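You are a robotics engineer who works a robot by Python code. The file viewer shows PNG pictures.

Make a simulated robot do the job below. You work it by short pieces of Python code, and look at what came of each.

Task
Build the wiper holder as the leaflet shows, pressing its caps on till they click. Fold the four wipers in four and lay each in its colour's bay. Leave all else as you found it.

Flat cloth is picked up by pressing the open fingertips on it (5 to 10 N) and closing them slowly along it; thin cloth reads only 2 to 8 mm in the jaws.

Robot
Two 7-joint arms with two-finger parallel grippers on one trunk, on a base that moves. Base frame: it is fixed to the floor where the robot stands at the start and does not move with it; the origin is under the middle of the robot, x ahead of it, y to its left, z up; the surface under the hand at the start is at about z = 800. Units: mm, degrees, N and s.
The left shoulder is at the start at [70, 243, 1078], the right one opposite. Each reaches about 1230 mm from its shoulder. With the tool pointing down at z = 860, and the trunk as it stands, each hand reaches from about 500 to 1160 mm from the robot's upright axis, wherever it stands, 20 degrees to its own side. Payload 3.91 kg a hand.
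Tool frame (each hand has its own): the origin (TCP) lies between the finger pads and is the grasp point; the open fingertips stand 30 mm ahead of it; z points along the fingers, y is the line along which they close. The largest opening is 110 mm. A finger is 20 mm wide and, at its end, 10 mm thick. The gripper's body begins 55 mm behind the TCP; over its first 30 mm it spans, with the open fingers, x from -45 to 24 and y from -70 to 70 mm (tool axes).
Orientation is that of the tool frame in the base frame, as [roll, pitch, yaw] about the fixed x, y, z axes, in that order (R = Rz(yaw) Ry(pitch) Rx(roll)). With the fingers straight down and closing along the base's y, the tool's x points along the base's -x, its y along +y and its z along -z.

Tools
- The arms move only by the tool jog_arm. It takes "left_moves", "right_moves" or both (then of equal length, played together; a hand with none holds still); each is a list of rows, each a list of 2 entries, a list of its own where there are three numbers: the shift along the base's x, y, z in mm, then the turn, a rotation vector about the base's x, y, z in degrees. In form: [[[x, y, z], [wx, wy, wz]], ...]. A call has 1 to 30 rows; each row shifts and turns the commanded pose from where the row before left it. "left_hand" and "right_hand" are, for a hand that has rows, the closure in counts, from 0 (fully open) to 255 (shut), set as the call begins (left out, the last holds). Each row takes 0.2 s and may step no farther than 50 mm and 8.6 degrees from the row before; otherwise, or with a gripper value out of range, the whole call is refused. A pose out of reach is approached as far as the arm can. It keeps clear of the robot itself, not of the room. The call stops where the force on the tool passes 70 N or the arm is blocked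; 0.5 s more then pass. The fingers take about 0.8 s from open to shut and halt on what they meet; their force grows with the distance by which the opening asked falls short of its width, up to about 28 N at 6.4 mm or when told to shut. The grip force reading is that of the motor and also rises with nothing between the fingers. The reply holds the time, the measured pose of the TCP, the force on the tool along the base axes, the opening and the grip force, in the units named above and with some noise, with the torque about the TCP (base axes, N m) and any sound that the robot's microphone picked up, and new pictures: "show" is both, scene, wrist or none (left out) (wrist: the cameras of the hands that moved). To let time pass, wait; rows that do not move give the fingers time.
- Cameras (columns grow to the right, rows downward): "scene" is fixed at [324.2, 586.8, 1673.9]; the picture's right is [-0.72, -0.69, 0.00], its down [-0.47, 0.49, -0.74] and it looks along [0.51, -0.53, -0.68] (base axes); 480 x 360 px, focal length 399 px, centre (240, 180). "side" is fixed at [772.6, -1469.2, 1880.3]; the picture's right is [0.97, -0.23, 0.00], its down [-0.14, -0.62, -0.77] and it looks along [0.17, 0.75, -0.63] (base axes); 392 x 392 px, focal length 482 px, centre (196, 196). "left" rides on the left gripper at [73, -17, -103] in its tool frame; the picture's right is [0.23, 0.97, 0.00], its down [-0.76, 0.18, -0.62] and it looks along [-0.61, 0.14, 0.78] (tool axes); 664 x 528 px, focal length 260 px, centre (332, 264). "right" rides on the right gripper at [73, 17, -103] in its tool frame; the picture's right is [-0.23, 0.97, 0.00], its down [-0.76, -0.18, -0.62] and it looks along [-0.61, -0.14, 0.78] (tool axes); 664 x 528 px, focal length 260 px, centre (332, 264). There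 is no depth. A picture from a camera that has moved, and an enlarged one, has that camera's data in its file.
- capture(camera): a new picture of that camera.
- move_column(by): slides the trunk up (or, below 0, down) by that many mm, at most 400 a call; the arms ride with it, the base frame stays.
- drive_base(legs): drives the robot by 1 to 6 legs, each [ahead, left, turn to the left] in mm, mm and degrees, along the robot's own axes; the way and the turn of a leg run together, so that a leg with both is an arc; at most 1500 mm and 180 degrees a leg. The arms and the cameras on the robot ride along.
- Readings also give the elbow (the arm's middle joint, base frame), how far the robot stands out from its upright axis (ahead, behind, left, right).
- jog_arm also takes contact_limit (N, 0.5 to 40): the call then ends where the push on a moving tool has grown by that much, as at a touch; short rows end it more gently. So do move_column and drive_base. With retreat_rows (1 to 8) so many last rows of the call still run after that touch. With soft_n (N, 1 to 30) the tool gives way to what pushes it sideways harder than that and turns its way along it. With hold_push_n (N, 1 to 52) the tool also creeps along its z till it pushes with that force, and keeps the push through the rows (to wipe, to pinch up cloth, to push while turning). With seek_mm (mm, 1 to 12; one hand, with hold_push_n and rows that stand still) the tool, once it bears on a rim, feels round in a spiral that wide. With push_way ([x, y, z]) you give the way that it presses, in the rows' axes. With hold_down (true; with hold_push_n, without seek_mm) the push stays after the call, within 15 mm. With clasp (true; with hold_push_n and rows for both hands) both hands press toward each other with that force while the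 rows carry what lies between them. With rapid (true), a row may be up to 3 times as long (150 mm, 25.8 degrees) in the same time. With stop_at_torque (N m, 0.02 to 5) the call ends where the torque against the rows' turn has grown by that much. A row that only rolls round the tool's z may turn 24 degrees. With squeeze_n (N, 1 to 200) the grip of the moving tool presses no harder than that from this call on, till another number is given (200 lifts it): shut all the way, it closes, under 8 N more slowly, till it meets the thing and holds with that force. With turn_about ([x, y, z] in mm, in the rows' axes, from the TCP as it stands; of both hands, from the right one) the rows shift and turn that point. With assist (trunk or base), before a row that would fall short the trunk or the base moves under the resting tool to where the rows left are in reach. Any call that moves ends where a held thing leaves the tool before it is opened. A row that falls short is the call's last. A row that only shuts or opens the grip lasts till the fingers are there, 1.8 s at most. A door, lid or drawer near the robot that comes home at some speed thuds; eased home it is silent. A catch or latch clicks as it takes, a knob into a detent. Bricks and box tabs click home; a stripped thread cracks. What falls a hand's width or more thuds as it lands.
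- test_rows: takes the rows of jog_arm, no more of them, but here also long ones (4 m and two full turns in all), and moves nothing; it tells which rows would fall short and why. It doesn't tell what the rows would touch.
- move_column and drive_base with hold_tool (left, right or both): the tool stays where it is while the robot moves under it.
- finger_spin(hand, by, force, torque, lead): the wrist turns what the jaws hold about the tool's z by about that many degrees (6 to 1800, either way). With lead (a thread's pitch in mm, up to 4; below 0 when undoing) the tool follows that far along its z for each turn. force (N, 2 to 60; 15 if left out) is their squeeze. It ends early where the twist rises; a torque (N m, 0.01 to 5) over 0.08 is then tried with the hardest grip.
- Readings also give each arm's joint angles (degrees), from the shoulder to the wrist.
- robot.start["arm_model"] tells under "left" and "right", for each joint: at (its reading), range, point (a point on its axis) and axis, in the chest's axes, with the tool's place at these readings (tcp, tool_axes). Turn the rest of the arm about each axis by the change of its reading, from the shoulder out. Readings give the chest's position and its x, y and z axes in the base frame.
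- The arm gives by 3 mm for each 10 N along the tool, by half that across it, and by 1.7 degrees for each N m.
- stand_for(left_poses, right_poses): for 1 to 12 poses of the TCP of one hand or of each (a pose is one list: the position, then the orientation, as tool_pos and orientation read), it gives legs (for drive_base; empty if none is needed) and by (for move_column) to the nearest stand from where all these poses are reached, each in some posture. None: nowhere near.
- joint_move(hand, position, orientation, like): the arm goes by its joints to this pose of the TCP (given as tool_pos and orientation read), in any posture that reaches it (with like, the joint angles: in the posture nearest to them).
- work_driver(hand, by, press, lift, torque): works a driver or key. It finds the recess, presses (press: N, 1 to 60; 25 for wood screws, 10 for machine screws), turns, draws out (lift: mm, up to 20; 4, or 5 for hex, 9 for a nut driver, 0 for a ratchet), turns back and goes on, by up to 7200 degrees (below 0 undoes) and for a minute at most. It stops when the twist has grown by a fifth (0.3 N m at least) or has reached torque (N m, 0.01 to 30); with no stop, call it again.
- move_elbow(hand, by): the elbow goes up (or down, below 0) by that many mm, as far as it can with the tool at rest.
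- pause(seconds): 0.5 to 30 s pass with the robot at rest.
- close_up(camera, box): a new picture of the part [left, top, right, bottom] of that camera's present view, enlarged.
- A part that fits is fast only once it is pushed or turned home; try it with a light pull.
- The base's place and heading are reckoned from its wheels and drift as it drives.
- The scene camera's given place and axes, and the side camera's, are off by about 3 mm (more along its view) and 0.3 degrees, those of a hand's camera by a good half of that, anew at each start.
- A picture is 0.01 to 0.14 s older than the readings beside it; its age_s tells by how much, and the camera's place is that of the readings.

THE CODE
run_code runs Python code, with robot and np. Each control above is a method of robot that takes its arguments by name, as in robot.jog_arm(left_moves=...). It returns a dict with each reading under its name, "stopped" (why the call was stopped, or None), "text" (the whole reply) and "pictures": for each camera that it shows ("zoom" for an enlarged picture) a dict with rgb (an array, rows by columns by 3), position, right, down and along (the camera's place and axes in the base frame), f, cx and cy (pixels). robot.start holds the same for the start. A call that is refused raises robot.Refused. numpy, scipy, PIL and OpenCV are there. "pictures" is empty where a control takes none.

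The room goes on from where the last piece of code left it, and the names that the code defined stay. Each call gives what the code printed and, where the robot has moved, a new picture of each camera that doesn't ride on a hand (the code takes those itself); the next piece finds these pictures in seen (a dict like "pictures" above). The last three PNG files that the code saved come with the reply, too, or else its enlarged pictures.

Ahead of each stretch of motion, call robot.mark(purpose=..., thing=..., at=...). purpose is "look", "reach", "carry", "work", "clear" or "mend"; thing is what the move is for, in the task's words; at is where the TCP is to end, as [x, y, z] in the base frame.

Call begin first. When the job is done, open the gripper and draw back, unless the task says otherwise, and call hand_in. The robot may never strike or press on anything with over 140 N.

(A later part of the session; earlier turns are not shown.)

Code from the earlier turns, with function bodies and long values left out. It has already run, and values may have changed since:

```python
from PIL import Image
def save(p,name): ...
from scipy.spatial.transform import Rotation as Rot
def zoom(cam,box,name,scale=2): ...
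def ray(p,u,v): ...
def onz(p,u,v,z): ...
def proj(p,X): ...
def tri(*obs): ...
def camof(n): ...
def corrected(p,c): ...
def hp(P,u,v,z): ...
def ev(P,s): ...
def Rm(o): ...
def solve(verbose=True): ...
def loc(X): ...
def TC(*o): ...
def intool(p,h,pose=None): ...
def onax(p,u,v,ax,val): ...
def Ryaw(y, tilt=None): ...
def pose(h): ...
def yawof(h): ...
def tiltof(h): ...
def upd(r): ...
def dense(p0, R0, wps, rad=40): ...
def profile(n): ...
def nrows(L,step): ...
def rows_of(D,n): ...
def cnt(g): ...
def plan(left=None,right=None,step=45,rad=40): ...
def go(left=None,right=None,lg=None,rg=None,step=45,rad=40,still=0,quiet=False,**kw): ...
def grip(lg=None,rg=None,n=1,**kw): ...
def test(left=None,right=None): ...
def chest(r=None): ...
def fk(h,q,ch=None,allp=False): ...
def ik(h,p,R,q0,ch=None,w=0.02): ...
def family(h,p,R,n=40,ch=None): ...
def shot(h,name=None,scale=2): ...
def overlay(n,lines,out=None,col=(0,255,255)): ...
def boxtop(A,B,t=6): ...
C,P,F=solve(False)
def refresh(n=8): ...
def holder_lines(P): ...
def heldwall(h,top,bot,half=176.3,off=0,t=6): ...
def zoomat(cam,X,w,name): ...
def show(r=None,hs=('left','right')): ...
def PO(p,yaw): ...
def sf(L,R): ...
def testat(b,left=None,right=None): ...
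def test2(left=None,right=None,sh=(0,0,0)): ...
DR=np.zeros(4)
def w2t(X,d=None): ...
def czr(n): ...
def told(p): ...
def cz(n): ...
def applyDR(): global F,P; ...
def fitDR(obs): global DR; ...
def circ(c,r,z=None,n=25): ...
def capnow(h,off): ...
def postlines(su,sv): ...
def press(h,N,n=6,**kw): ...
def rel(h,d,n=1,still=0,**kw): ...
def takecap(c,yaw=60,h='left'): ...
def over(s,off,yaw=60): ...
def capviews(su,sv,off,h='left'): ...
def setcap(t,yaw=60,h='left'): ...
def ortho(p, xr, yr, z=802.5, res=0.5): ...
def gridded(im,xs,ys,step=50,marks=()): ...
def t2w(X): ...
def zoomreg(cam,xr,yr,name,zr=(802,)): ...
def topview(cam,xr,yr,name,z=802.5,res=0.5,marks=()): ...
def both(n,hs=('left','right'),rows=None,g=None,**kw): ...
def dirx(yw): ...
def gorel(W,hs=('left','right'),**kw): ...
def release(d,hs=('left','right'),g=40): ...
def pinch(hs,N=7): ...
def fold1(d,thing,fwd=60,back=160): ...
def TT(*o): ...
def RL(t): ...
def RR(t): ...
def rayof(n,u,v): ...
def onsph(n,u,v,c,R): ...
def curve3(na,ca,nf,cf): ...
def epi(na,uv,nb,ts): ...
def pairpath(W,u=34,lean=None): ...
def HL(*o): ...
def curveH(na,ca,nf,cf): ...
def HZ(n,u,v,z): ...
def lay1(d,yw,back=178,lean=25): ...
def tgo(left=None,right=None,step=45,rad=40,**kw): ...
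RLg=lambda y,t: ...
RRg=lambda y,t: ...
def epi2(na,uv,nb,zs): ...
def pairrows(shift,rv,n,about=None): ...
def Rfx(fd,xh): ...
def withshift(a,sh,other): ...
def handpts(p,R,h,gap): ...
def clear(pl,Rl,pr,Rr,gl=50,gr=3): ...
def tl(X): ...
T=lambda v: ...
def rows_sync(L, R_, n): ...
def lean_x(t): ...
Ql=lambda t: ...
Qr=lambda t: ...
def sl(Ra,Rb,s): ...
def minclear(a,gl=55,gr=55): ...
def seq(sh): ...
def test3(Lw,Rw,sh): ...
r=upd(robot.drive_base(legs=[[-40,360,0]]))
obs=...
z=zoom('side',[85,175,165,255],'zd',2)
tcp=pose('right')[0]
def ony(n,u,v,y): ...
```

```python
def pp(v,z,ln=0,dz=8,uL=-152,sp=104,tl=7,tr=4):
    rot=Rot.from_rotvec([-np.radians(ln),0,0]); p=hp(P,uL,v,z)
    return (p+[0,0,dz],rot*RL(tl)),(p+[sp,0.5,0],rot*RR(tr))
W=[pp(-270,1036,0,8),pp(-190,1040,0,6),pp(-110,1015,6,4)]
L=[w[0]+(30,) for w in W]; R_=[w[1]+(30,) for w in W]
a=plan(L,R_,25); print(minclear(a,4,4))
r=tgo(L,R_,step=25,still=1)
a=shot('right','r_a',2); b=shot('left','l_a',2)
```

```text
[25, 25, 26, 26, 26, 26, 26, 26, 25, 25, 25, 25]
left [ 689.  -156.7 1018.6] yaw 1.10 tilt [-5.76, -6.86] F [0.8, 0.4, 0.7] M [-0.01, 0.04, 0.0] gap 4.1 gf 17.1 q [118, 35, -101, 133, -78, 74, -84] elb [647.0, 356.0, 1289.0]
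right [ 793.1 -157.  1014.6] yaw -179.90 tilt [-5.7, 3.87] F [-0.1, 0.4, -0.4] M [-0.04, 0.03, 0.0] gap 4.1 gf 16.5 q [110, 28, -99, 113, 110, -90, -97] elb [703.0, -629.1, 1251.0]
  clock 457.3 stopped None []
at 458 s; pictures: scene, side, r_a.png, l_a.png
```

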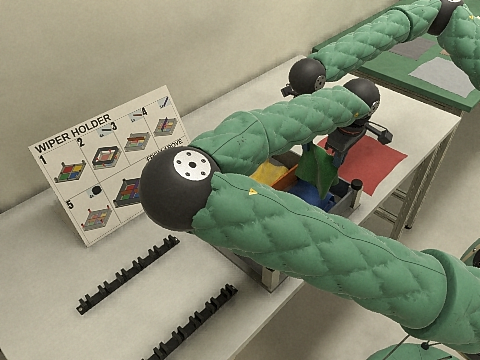

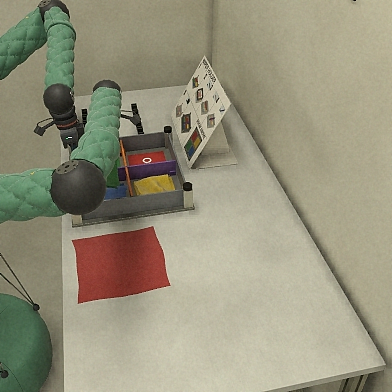

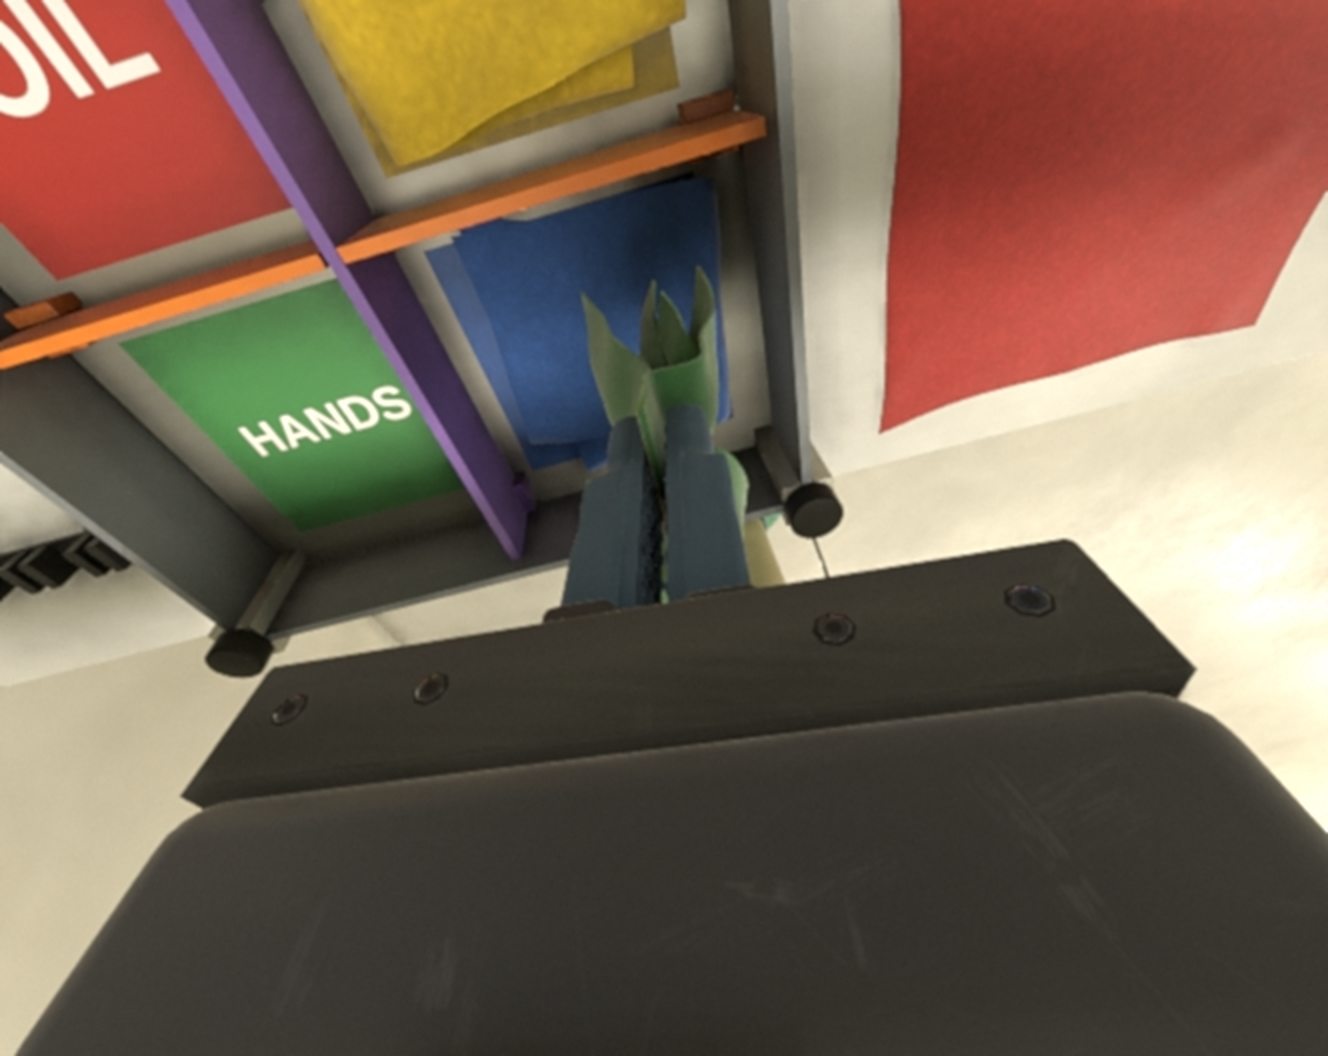

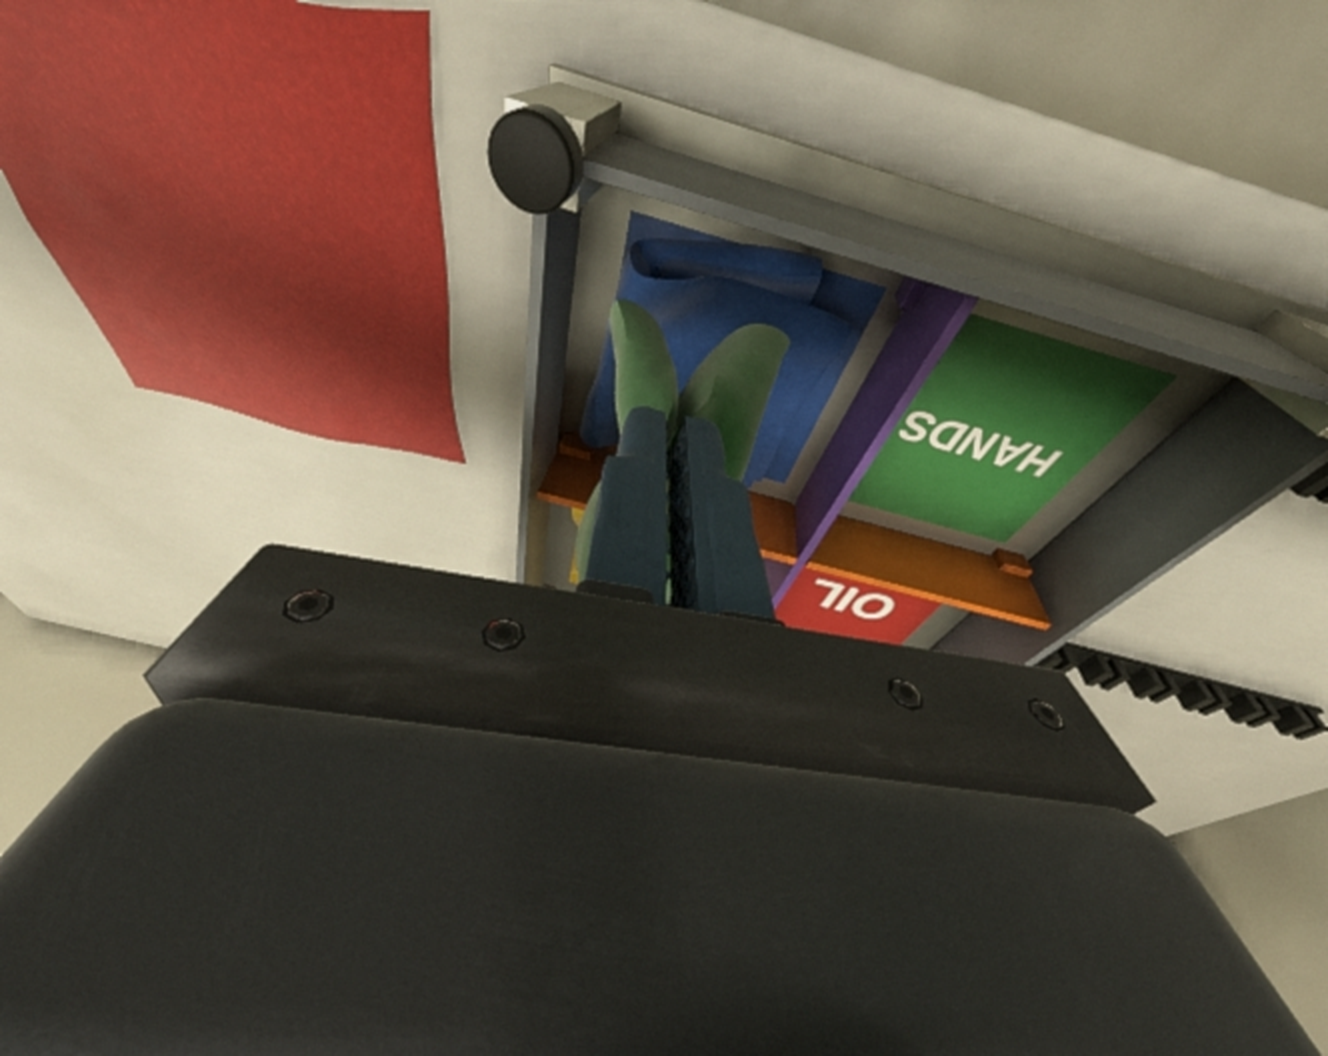

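```python
z=zoom('scene',[285,125,360,215],'zs',2); z['cam']='scene'
z=zoom('side',[90,150,150,210],'zd',2); z['cam']='side'
```

```text
at 458 s; pictures: zs.png, zd.png
```

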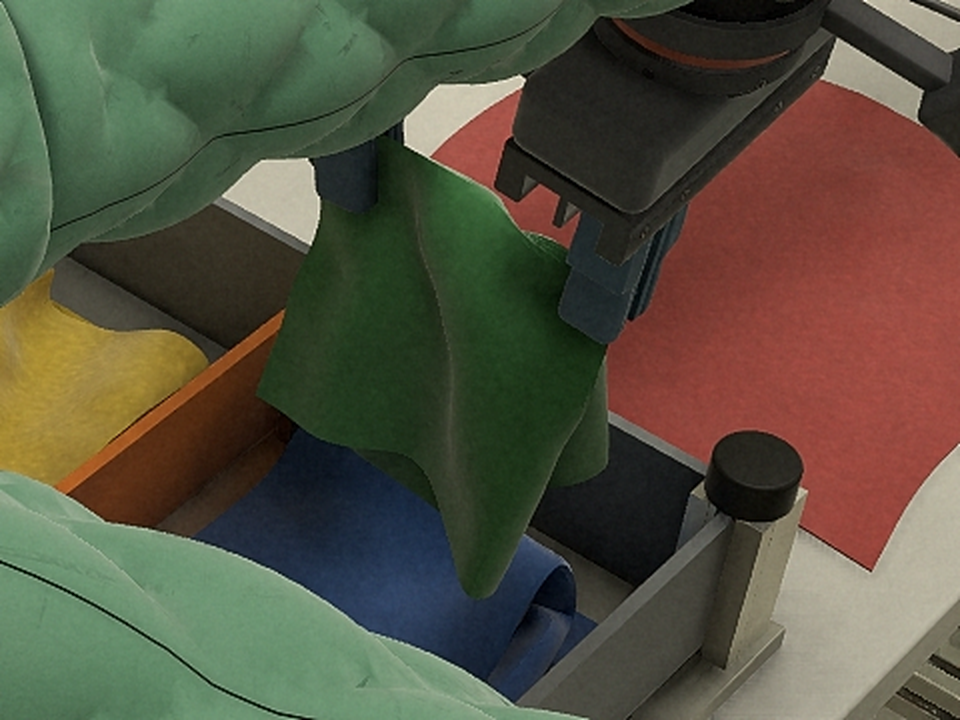

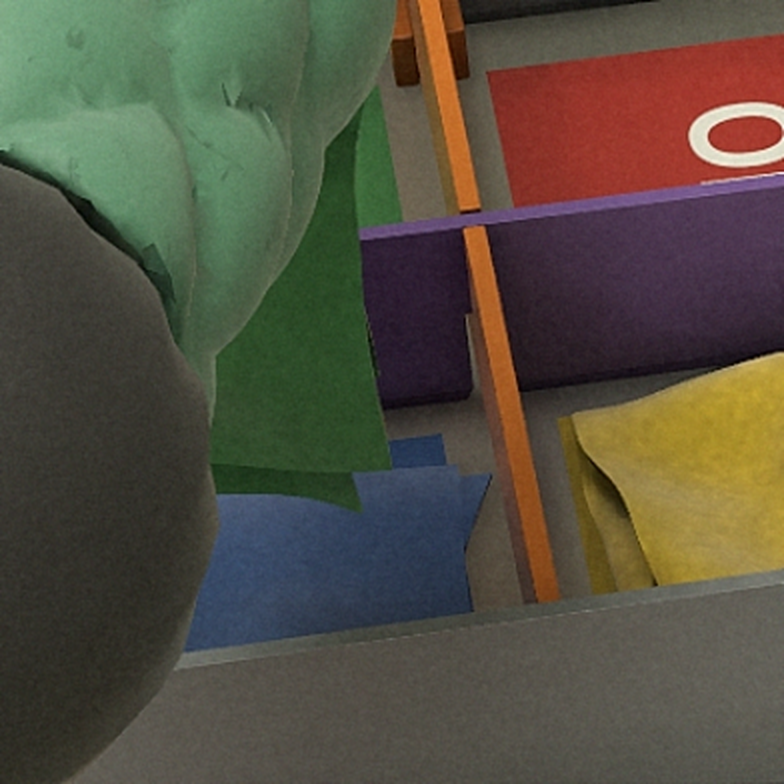

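```python
tcp=pose('right')[0]; print(tcp)
print('wing+',TT(('l_a',772,326),('zs',482,598)),'wing-',TT(('l_a',620,301),('zs',607,462)))
print('corner+ outer',TT(('r_a',583,293),('zs',257,393)))
print('corner- outer',TT(('r_a',698,267),('zd',391,469)))
print('corner inner',TT(('r_a',661,291),('zd',361,512)),TT(('r_a',654,281),('zd',361,512)))
print('blue top',TC(('zs',560,562),('l_a',640,245)))
```

```text
[ 793.1 -157.  1014.6]
wing+ (array([ -98.,   32., -137.]), [0.5, 0.5]) wing- (array([ -99.,  -34., -115.]), [0.6, 0.6])
corner+ outer (array([  16.,   15., -124.]), [0.6, 0.6])
corner- outer (array([  15.,  -32., -116.]), [0.6, 0.6])
corner inner (array([   4.,  -18., -139.]), [1.2, 1.2]) (array([   6.,  -15., -142.]), [0.8, 0.8])
blue top (array([ 696.4, -192.2,  840.9]), [6.4, 6.4])
at 458 s; pictures: none, as the robot has not moved
```

```python
W=[pp(-68,990,8,4),pp(-30,973,10,4),pp(5,969,10,4),pp(40,961,10,4),pp(66,945,9,4),pp(84,915,7,4),pp(96,882,4,4),pp(113,858,2,4),pp(131,851,0,4)]
L=[w[0]+(12,) for w in W]; R_=[w[1]+(12,) for w in W]
a=plan(L,R_,17); print(len(a['left_moves']),minclear(a,4,4))
robot.mark(purpose='carry',thing='green wiper',at=R_[-1][0].round().tolist())
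r=tgo(L,R_,step=17,still=1)
a=shot('right','r_a',2); b=shot('left','l_a',2)
```

```text
20 [25, 25, 25, 25, 25, 25, 25, 25, 25, 25, 25, 25, 25, 25, 25, 25, 25, 25, 25, 25]
left [688.1  84.6 854.3] yaw 0.30 tilt [-0.16, -7.08] F [1.0, 0.3, 1.4] M [-0.07, 0.05, 0.02] gap 4.1 gf 17.6 q [109, 64, -116, 141, -99, 76, -103] elb [493.0, 543.0, 1152.0]
right [792.   85.5 851.7] yaw -179.90 tilt [-0.51, 4.2] F [0.0, -0.2, 0.2] M [-0.02, 0.04, 0.02] gap 4.1 gf 16.6 q [98, 3, -102, 96, 101, -78, -89] elb [773.0, -406.0, 1152.0]
  clock 462.3 stopped None []
at 462 s; pictures: scene, side, r_a.png, l_a.png
```

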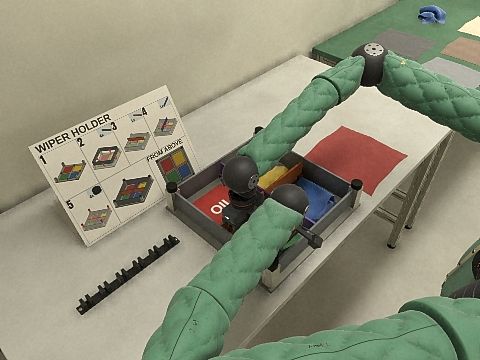

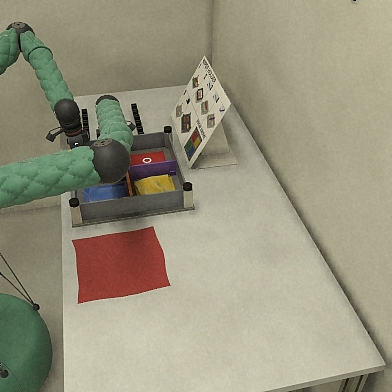

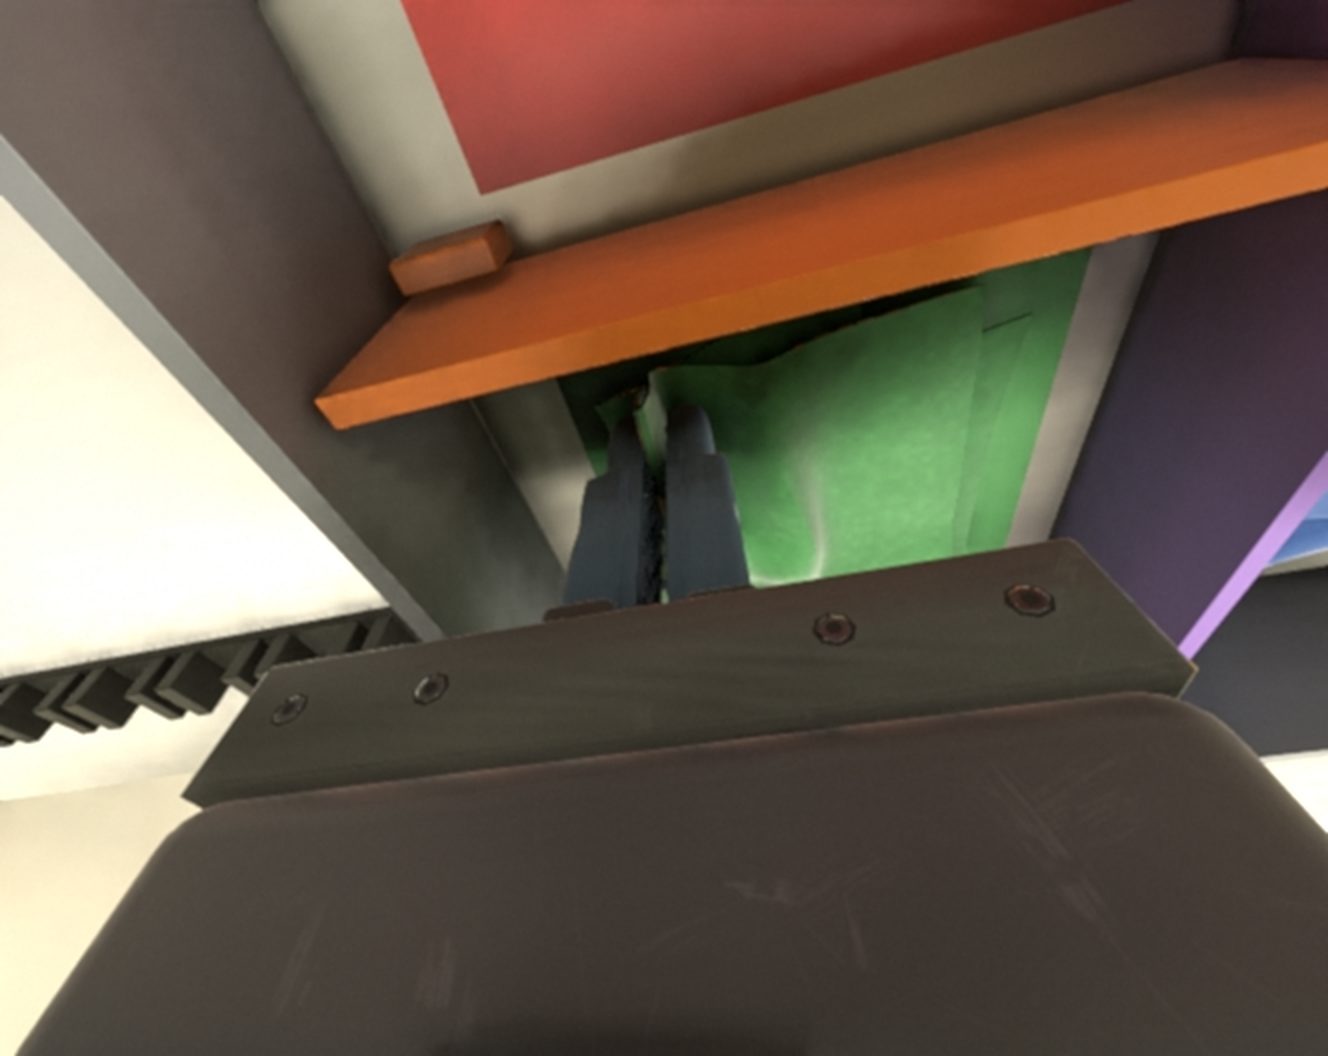

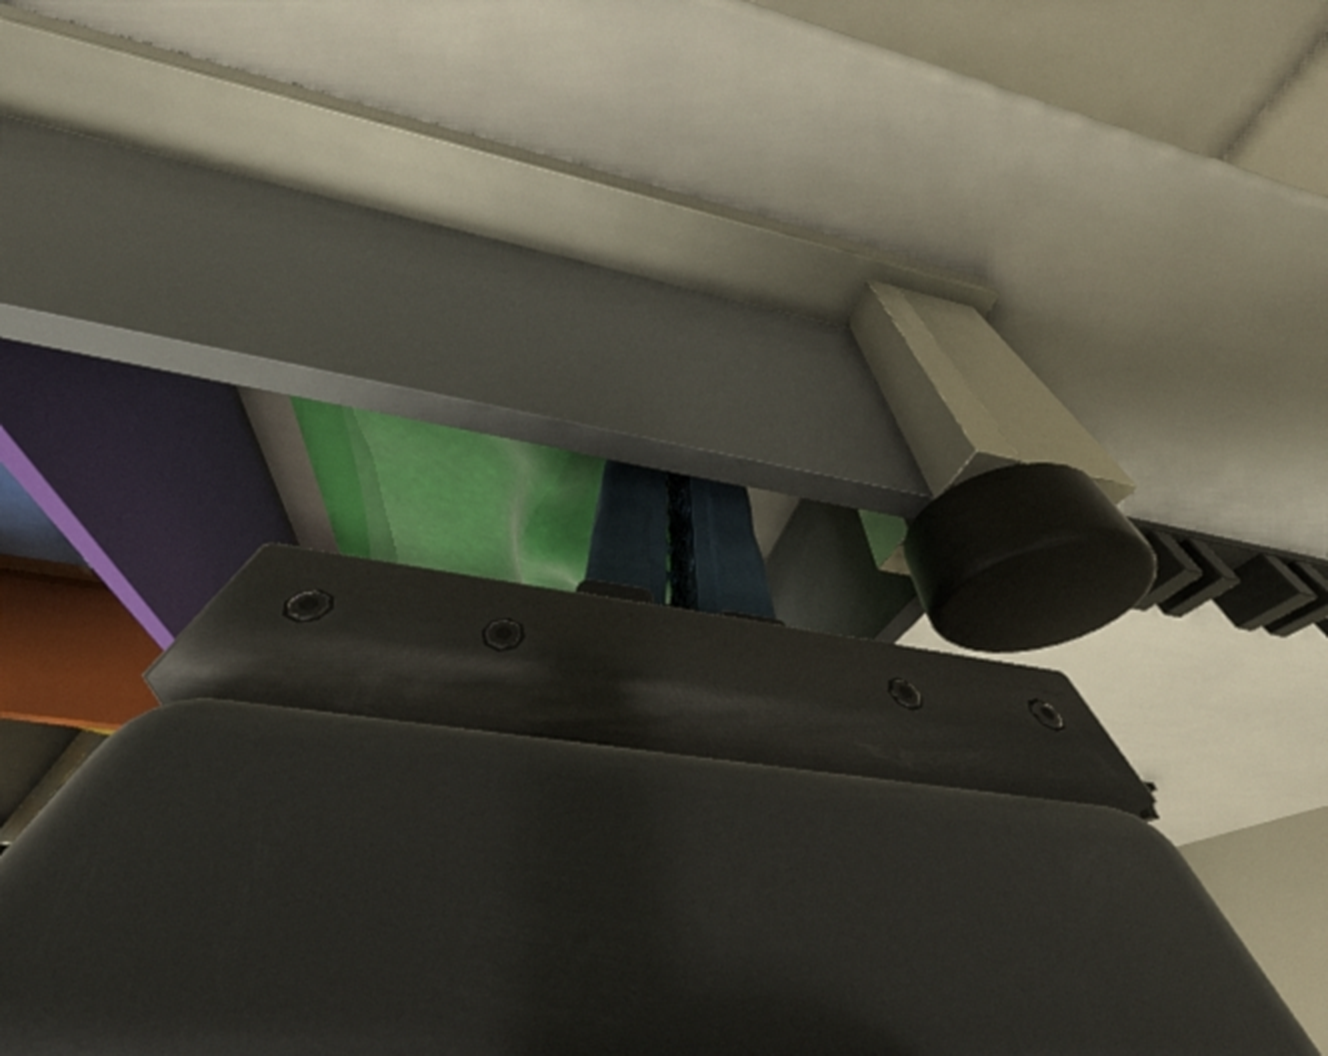

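```python
z=zoom('right',[270,130,420,250],'zr',2); z['cam']='right'
z2=zoom('right',[390,110,560,250],'zr2',2); z2['cam']='right'
for n in('zr','zr2'):
    im=np.array(Image.open(n+'.png').convert('RGB')).astype(float); Image.fromarray((255*(im/255)**0.6).astype(np.uint8)).save(n+'.png')
```

```text
at 462 s; pictures: zr.png, zr2.png
```

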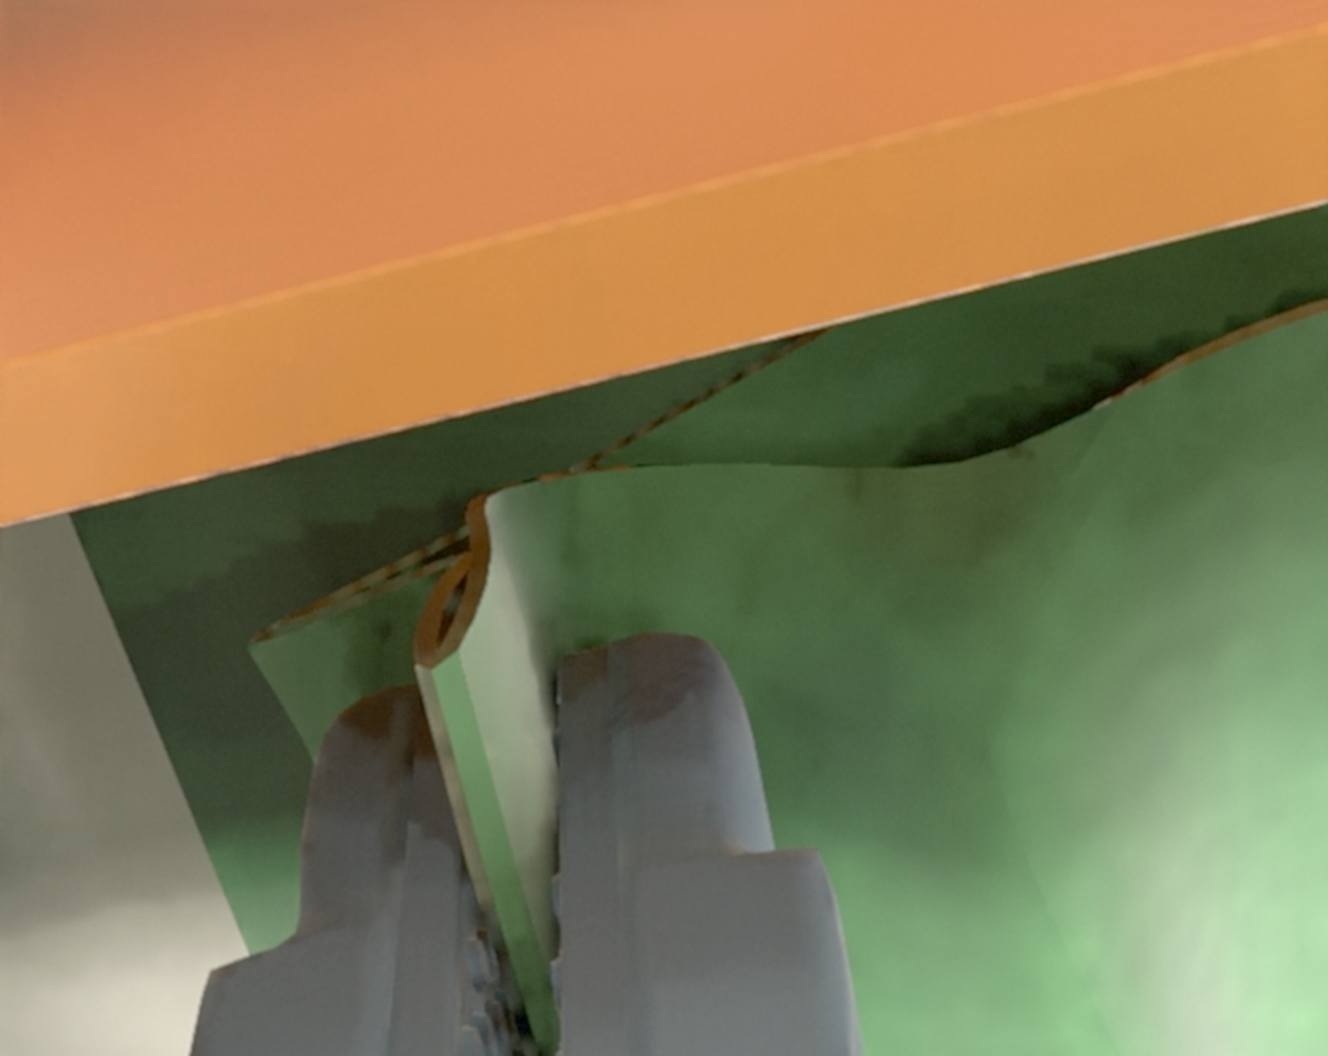

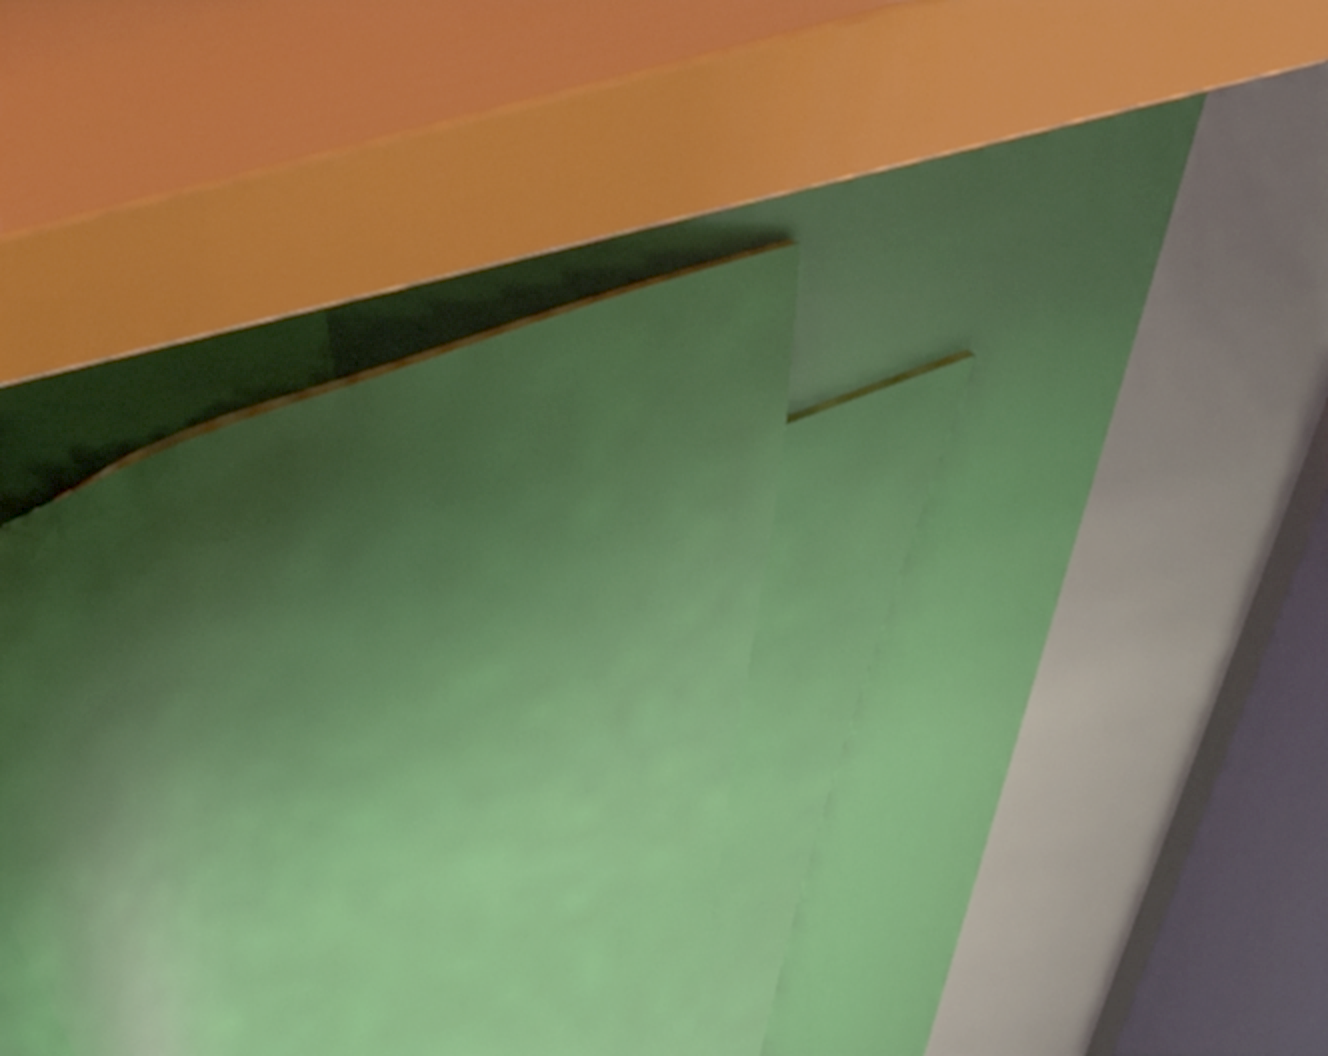

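```python
def hl(X):
    t=np.radians(P['yaw']); d=np.array(X[:2])-[P['cx'],P['cy']]; return np.round([d[0]*np.cos(t)+d[1]*np.sin(t),-d[0]*np.sin(t)+d[1]*np.cos(t),X[2]],0)
print('pleat',hl(onz(cz('zr'),250,643,814)),hl(onz(cz('zr'),315,765,814)))
print('edge',hl(onz(cz('zr'),590,465,812)),hl(onz(cz('zr'),825,330,812)))
print('short edge',hl(onz(cz('zr2'),328,312,812)),hl(onz(cz('zr2'),332,375,812)))
print('top corner',hl(onz(cz('zr2'),797,243,816)),'inner corner',hl(onz(cz('zr2'),975,355,812)))
print('label',hl(onz(cz('zr2'),1205,95,811)),hl(onz(cz('zr'),70,515,811)))
for u,v in[(352,410),(380,490),(398,560),(368,560)]: print(hl(onz(cz('l_a'),u,v,816)))
```

```text
pleat [-39. 147. 814.] [-49. 146. 814.]
edge [-34. 123. 812.] [-29. 107. 812.]
short edge [-29.  72. 812.] [-33.  71. 812.]
top corner [-30.  43. 816.] inner corner [-43.  27. 812.]
label [-29.  15. 811.] [-29. 156. 811.]
[-130.   37.  816.]
[-98.  41. 816.]
[-61.  42. 816.]
[-57.  30. 816.]
at 462 s; pictures: none, as the robot has not moved
```

```python
W=[pp(120,900,2,4),pp(85,972,5,4),pp(30,1020,8,4),pp(-30,1018,10,4),pp(-50,995,10,4)]
L=[w[0]+(20,) for w in W]; R_=[w[1]+(20,) for w in W]
robot.mark(purpose='mend',thing='green wiper',at=pp(131,851)[1][0].round().tolist())
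r=tgo(L,R_,step=25,still=1)
a=shot('right','r_a',2); b=shot('left','l_a',2)
```

```text
left [688.7 -96.  999.3] yaw 1.50 tilt [-9.97, -6.94] F [0.9, 0.3, 0.8] M [0.02, 0.07, -0.01] gap 4.1 gf 17.6 q [116, 45, -102, 137, -80, 71, -89] elb [604.0, 429.0, 1255.0]
right [792.9 -95.7 994.8] yaw 179.40 tilt [-9.71, 3.94] F [-0.1, 1.1, -0.2] M [-0.11, 0.03, 0.01] gap 4.1 gf 17.1 q [110, 20, -100, 109, 110, -92, -93] elb [730.0, -558.0, 1250.0]
  clock 465.4 stopped None []
at 466 s; pictures: scene, side, r_a.png, l_a.png
```

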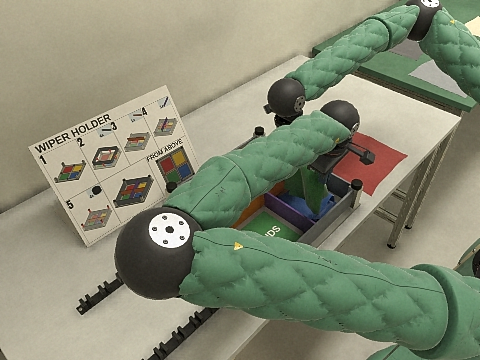

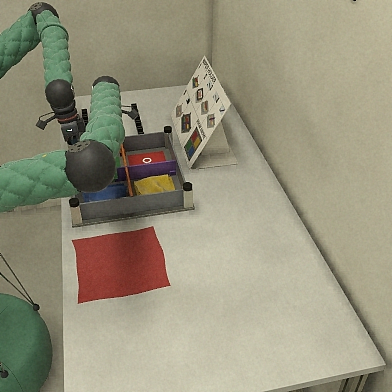

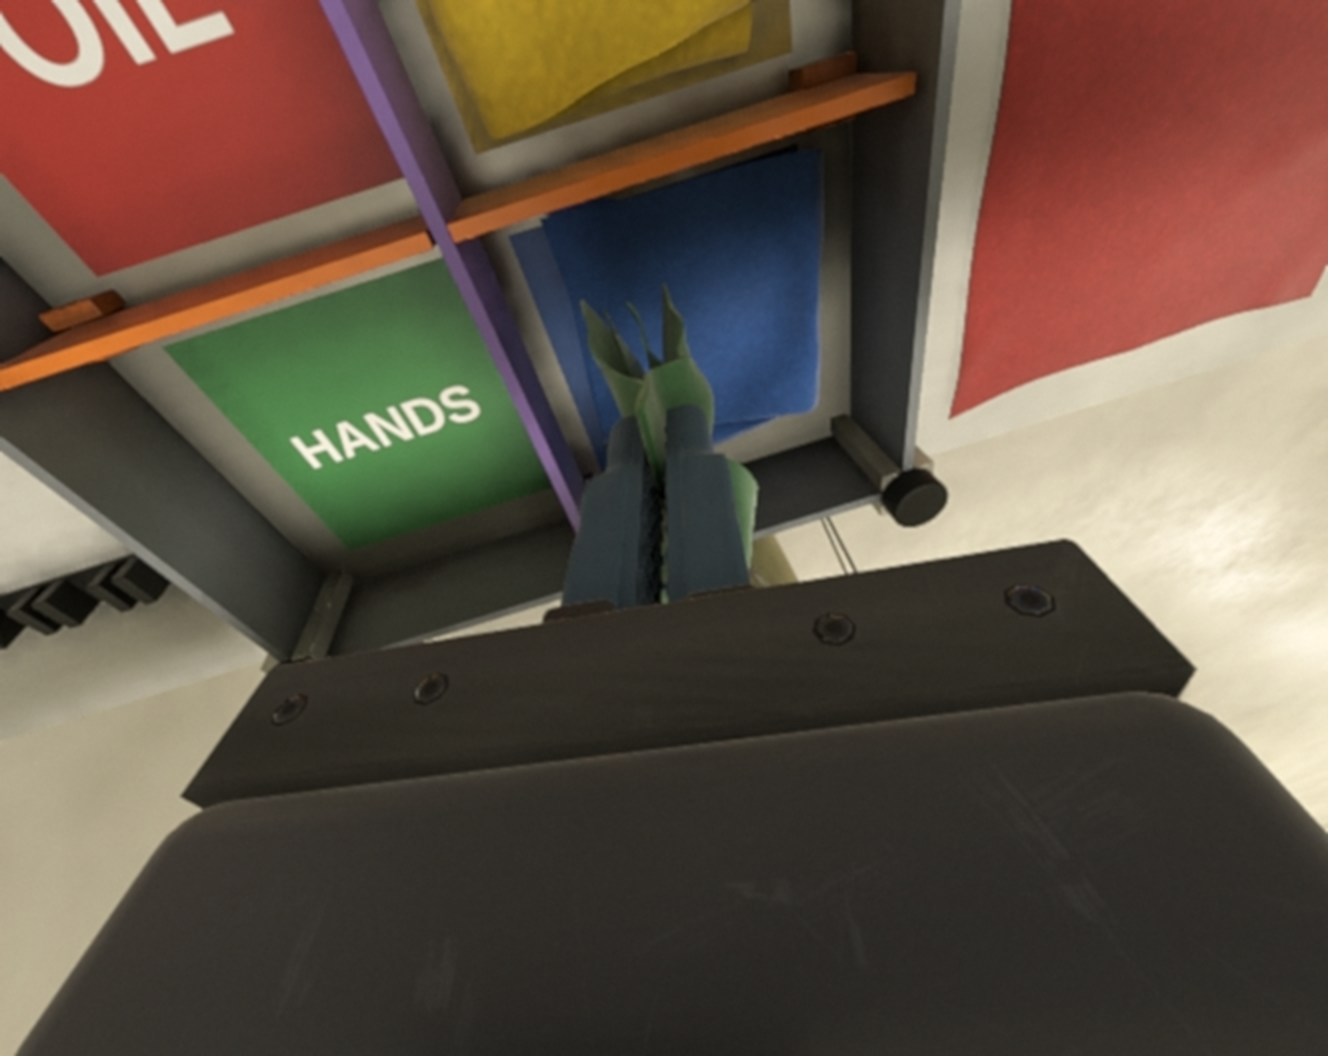

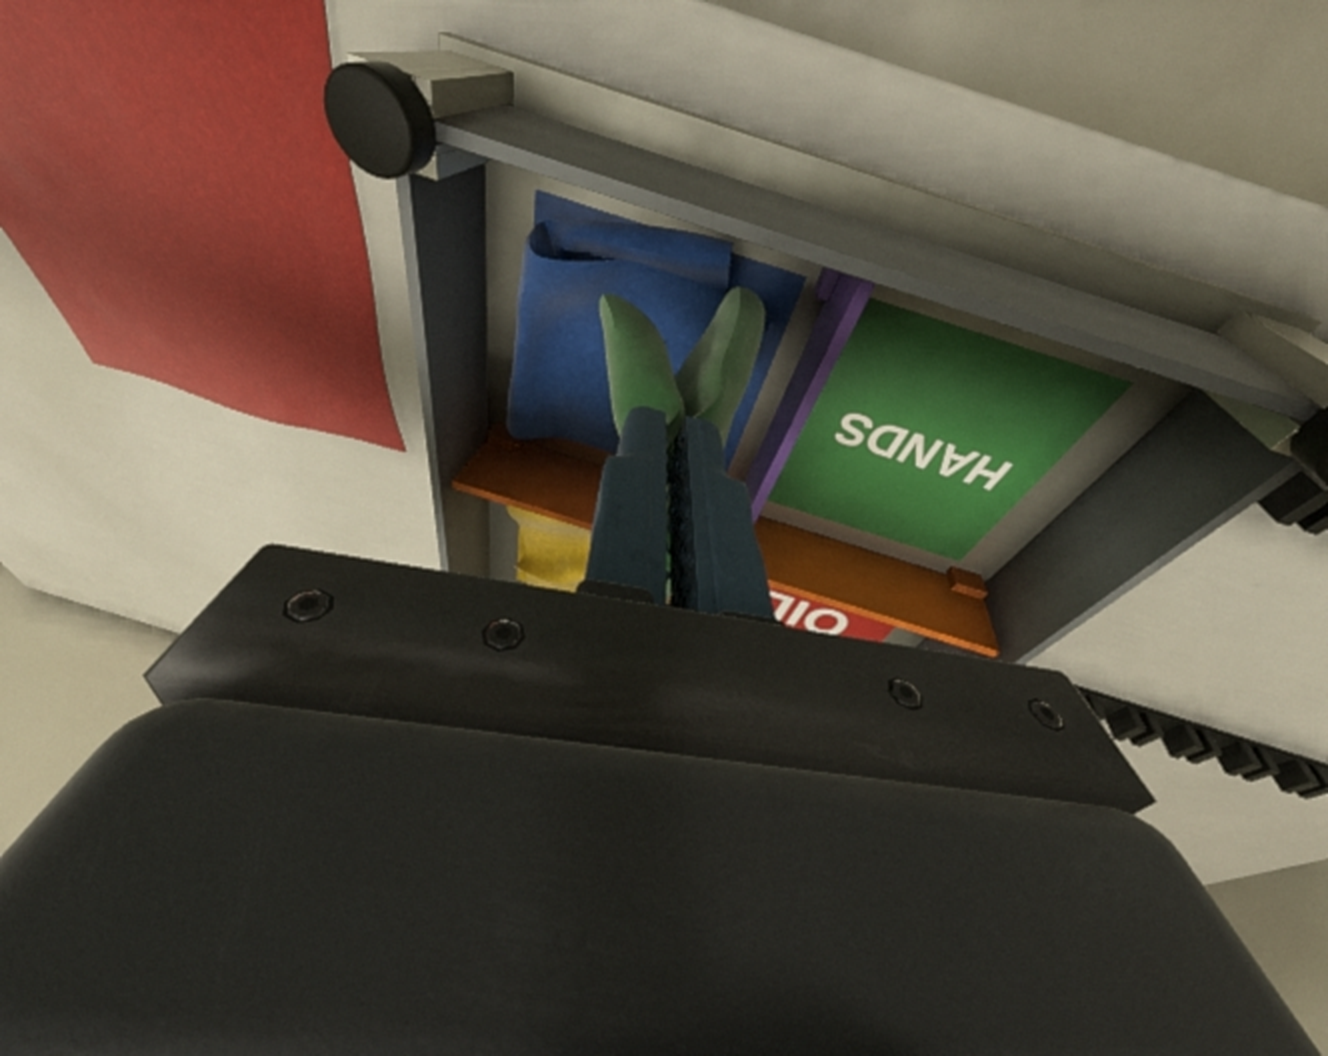

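```python
W=[pp(-28,966,12,4),pp(0,953,12,4),pp(26,939,12,4),pp(47,917,11,4),pp(62,890,9,4),pp(79,868,6,4),pp(104,855,3,4),pp(131,851,0,4)]
L=[w[0]+(10,) for w in W]; R_=[w[1]+(10,) for w in W]
a=plan(L,R_,16); print(len(a['left_moves']))
r=tgo(L,R_,step=16,still=1)
a=shot('right','r_a',2); b=shot('left','l_a',2)
z=zoom('right',[270,110,560,300],'zr',2); z['cam']='right'
def gam(n,g=0.65):
    im=np.array(Image.open(n+'.png').convert('RGB')).astype(float); Image.fromarray((255*(im/255)**g).astype(np.uint8)).save(n+'.png')
gam('zr')
```

```text
17
left [688.1  84.8 854.9] yaw 0.40 tilt [-0.15, -7.08] F [0.6, 0.7, 0.9] M [-0.09, 0.04, 0.0] gap 4.1 gf 17.2 q [110, 64, -117, 141, -99, 76, -103] elb [494.0, 542.0, 1157.0]
right [791.5  85.  851.7] yaw -179.50 tilt [-0.03, 3.8] F [0.0, -0.5, 1.7] M [-0.06, 0.06, 0.02] gap 4.1 gf 16.7 q [98, 4, -102, 97, 100, -77, -90] elb [773.0, -409.0, 1150.0]
  clock 470.1 stopped None []
at 470 s; pictures: scene, side, r_a.png, l_a.png, zr.png
```

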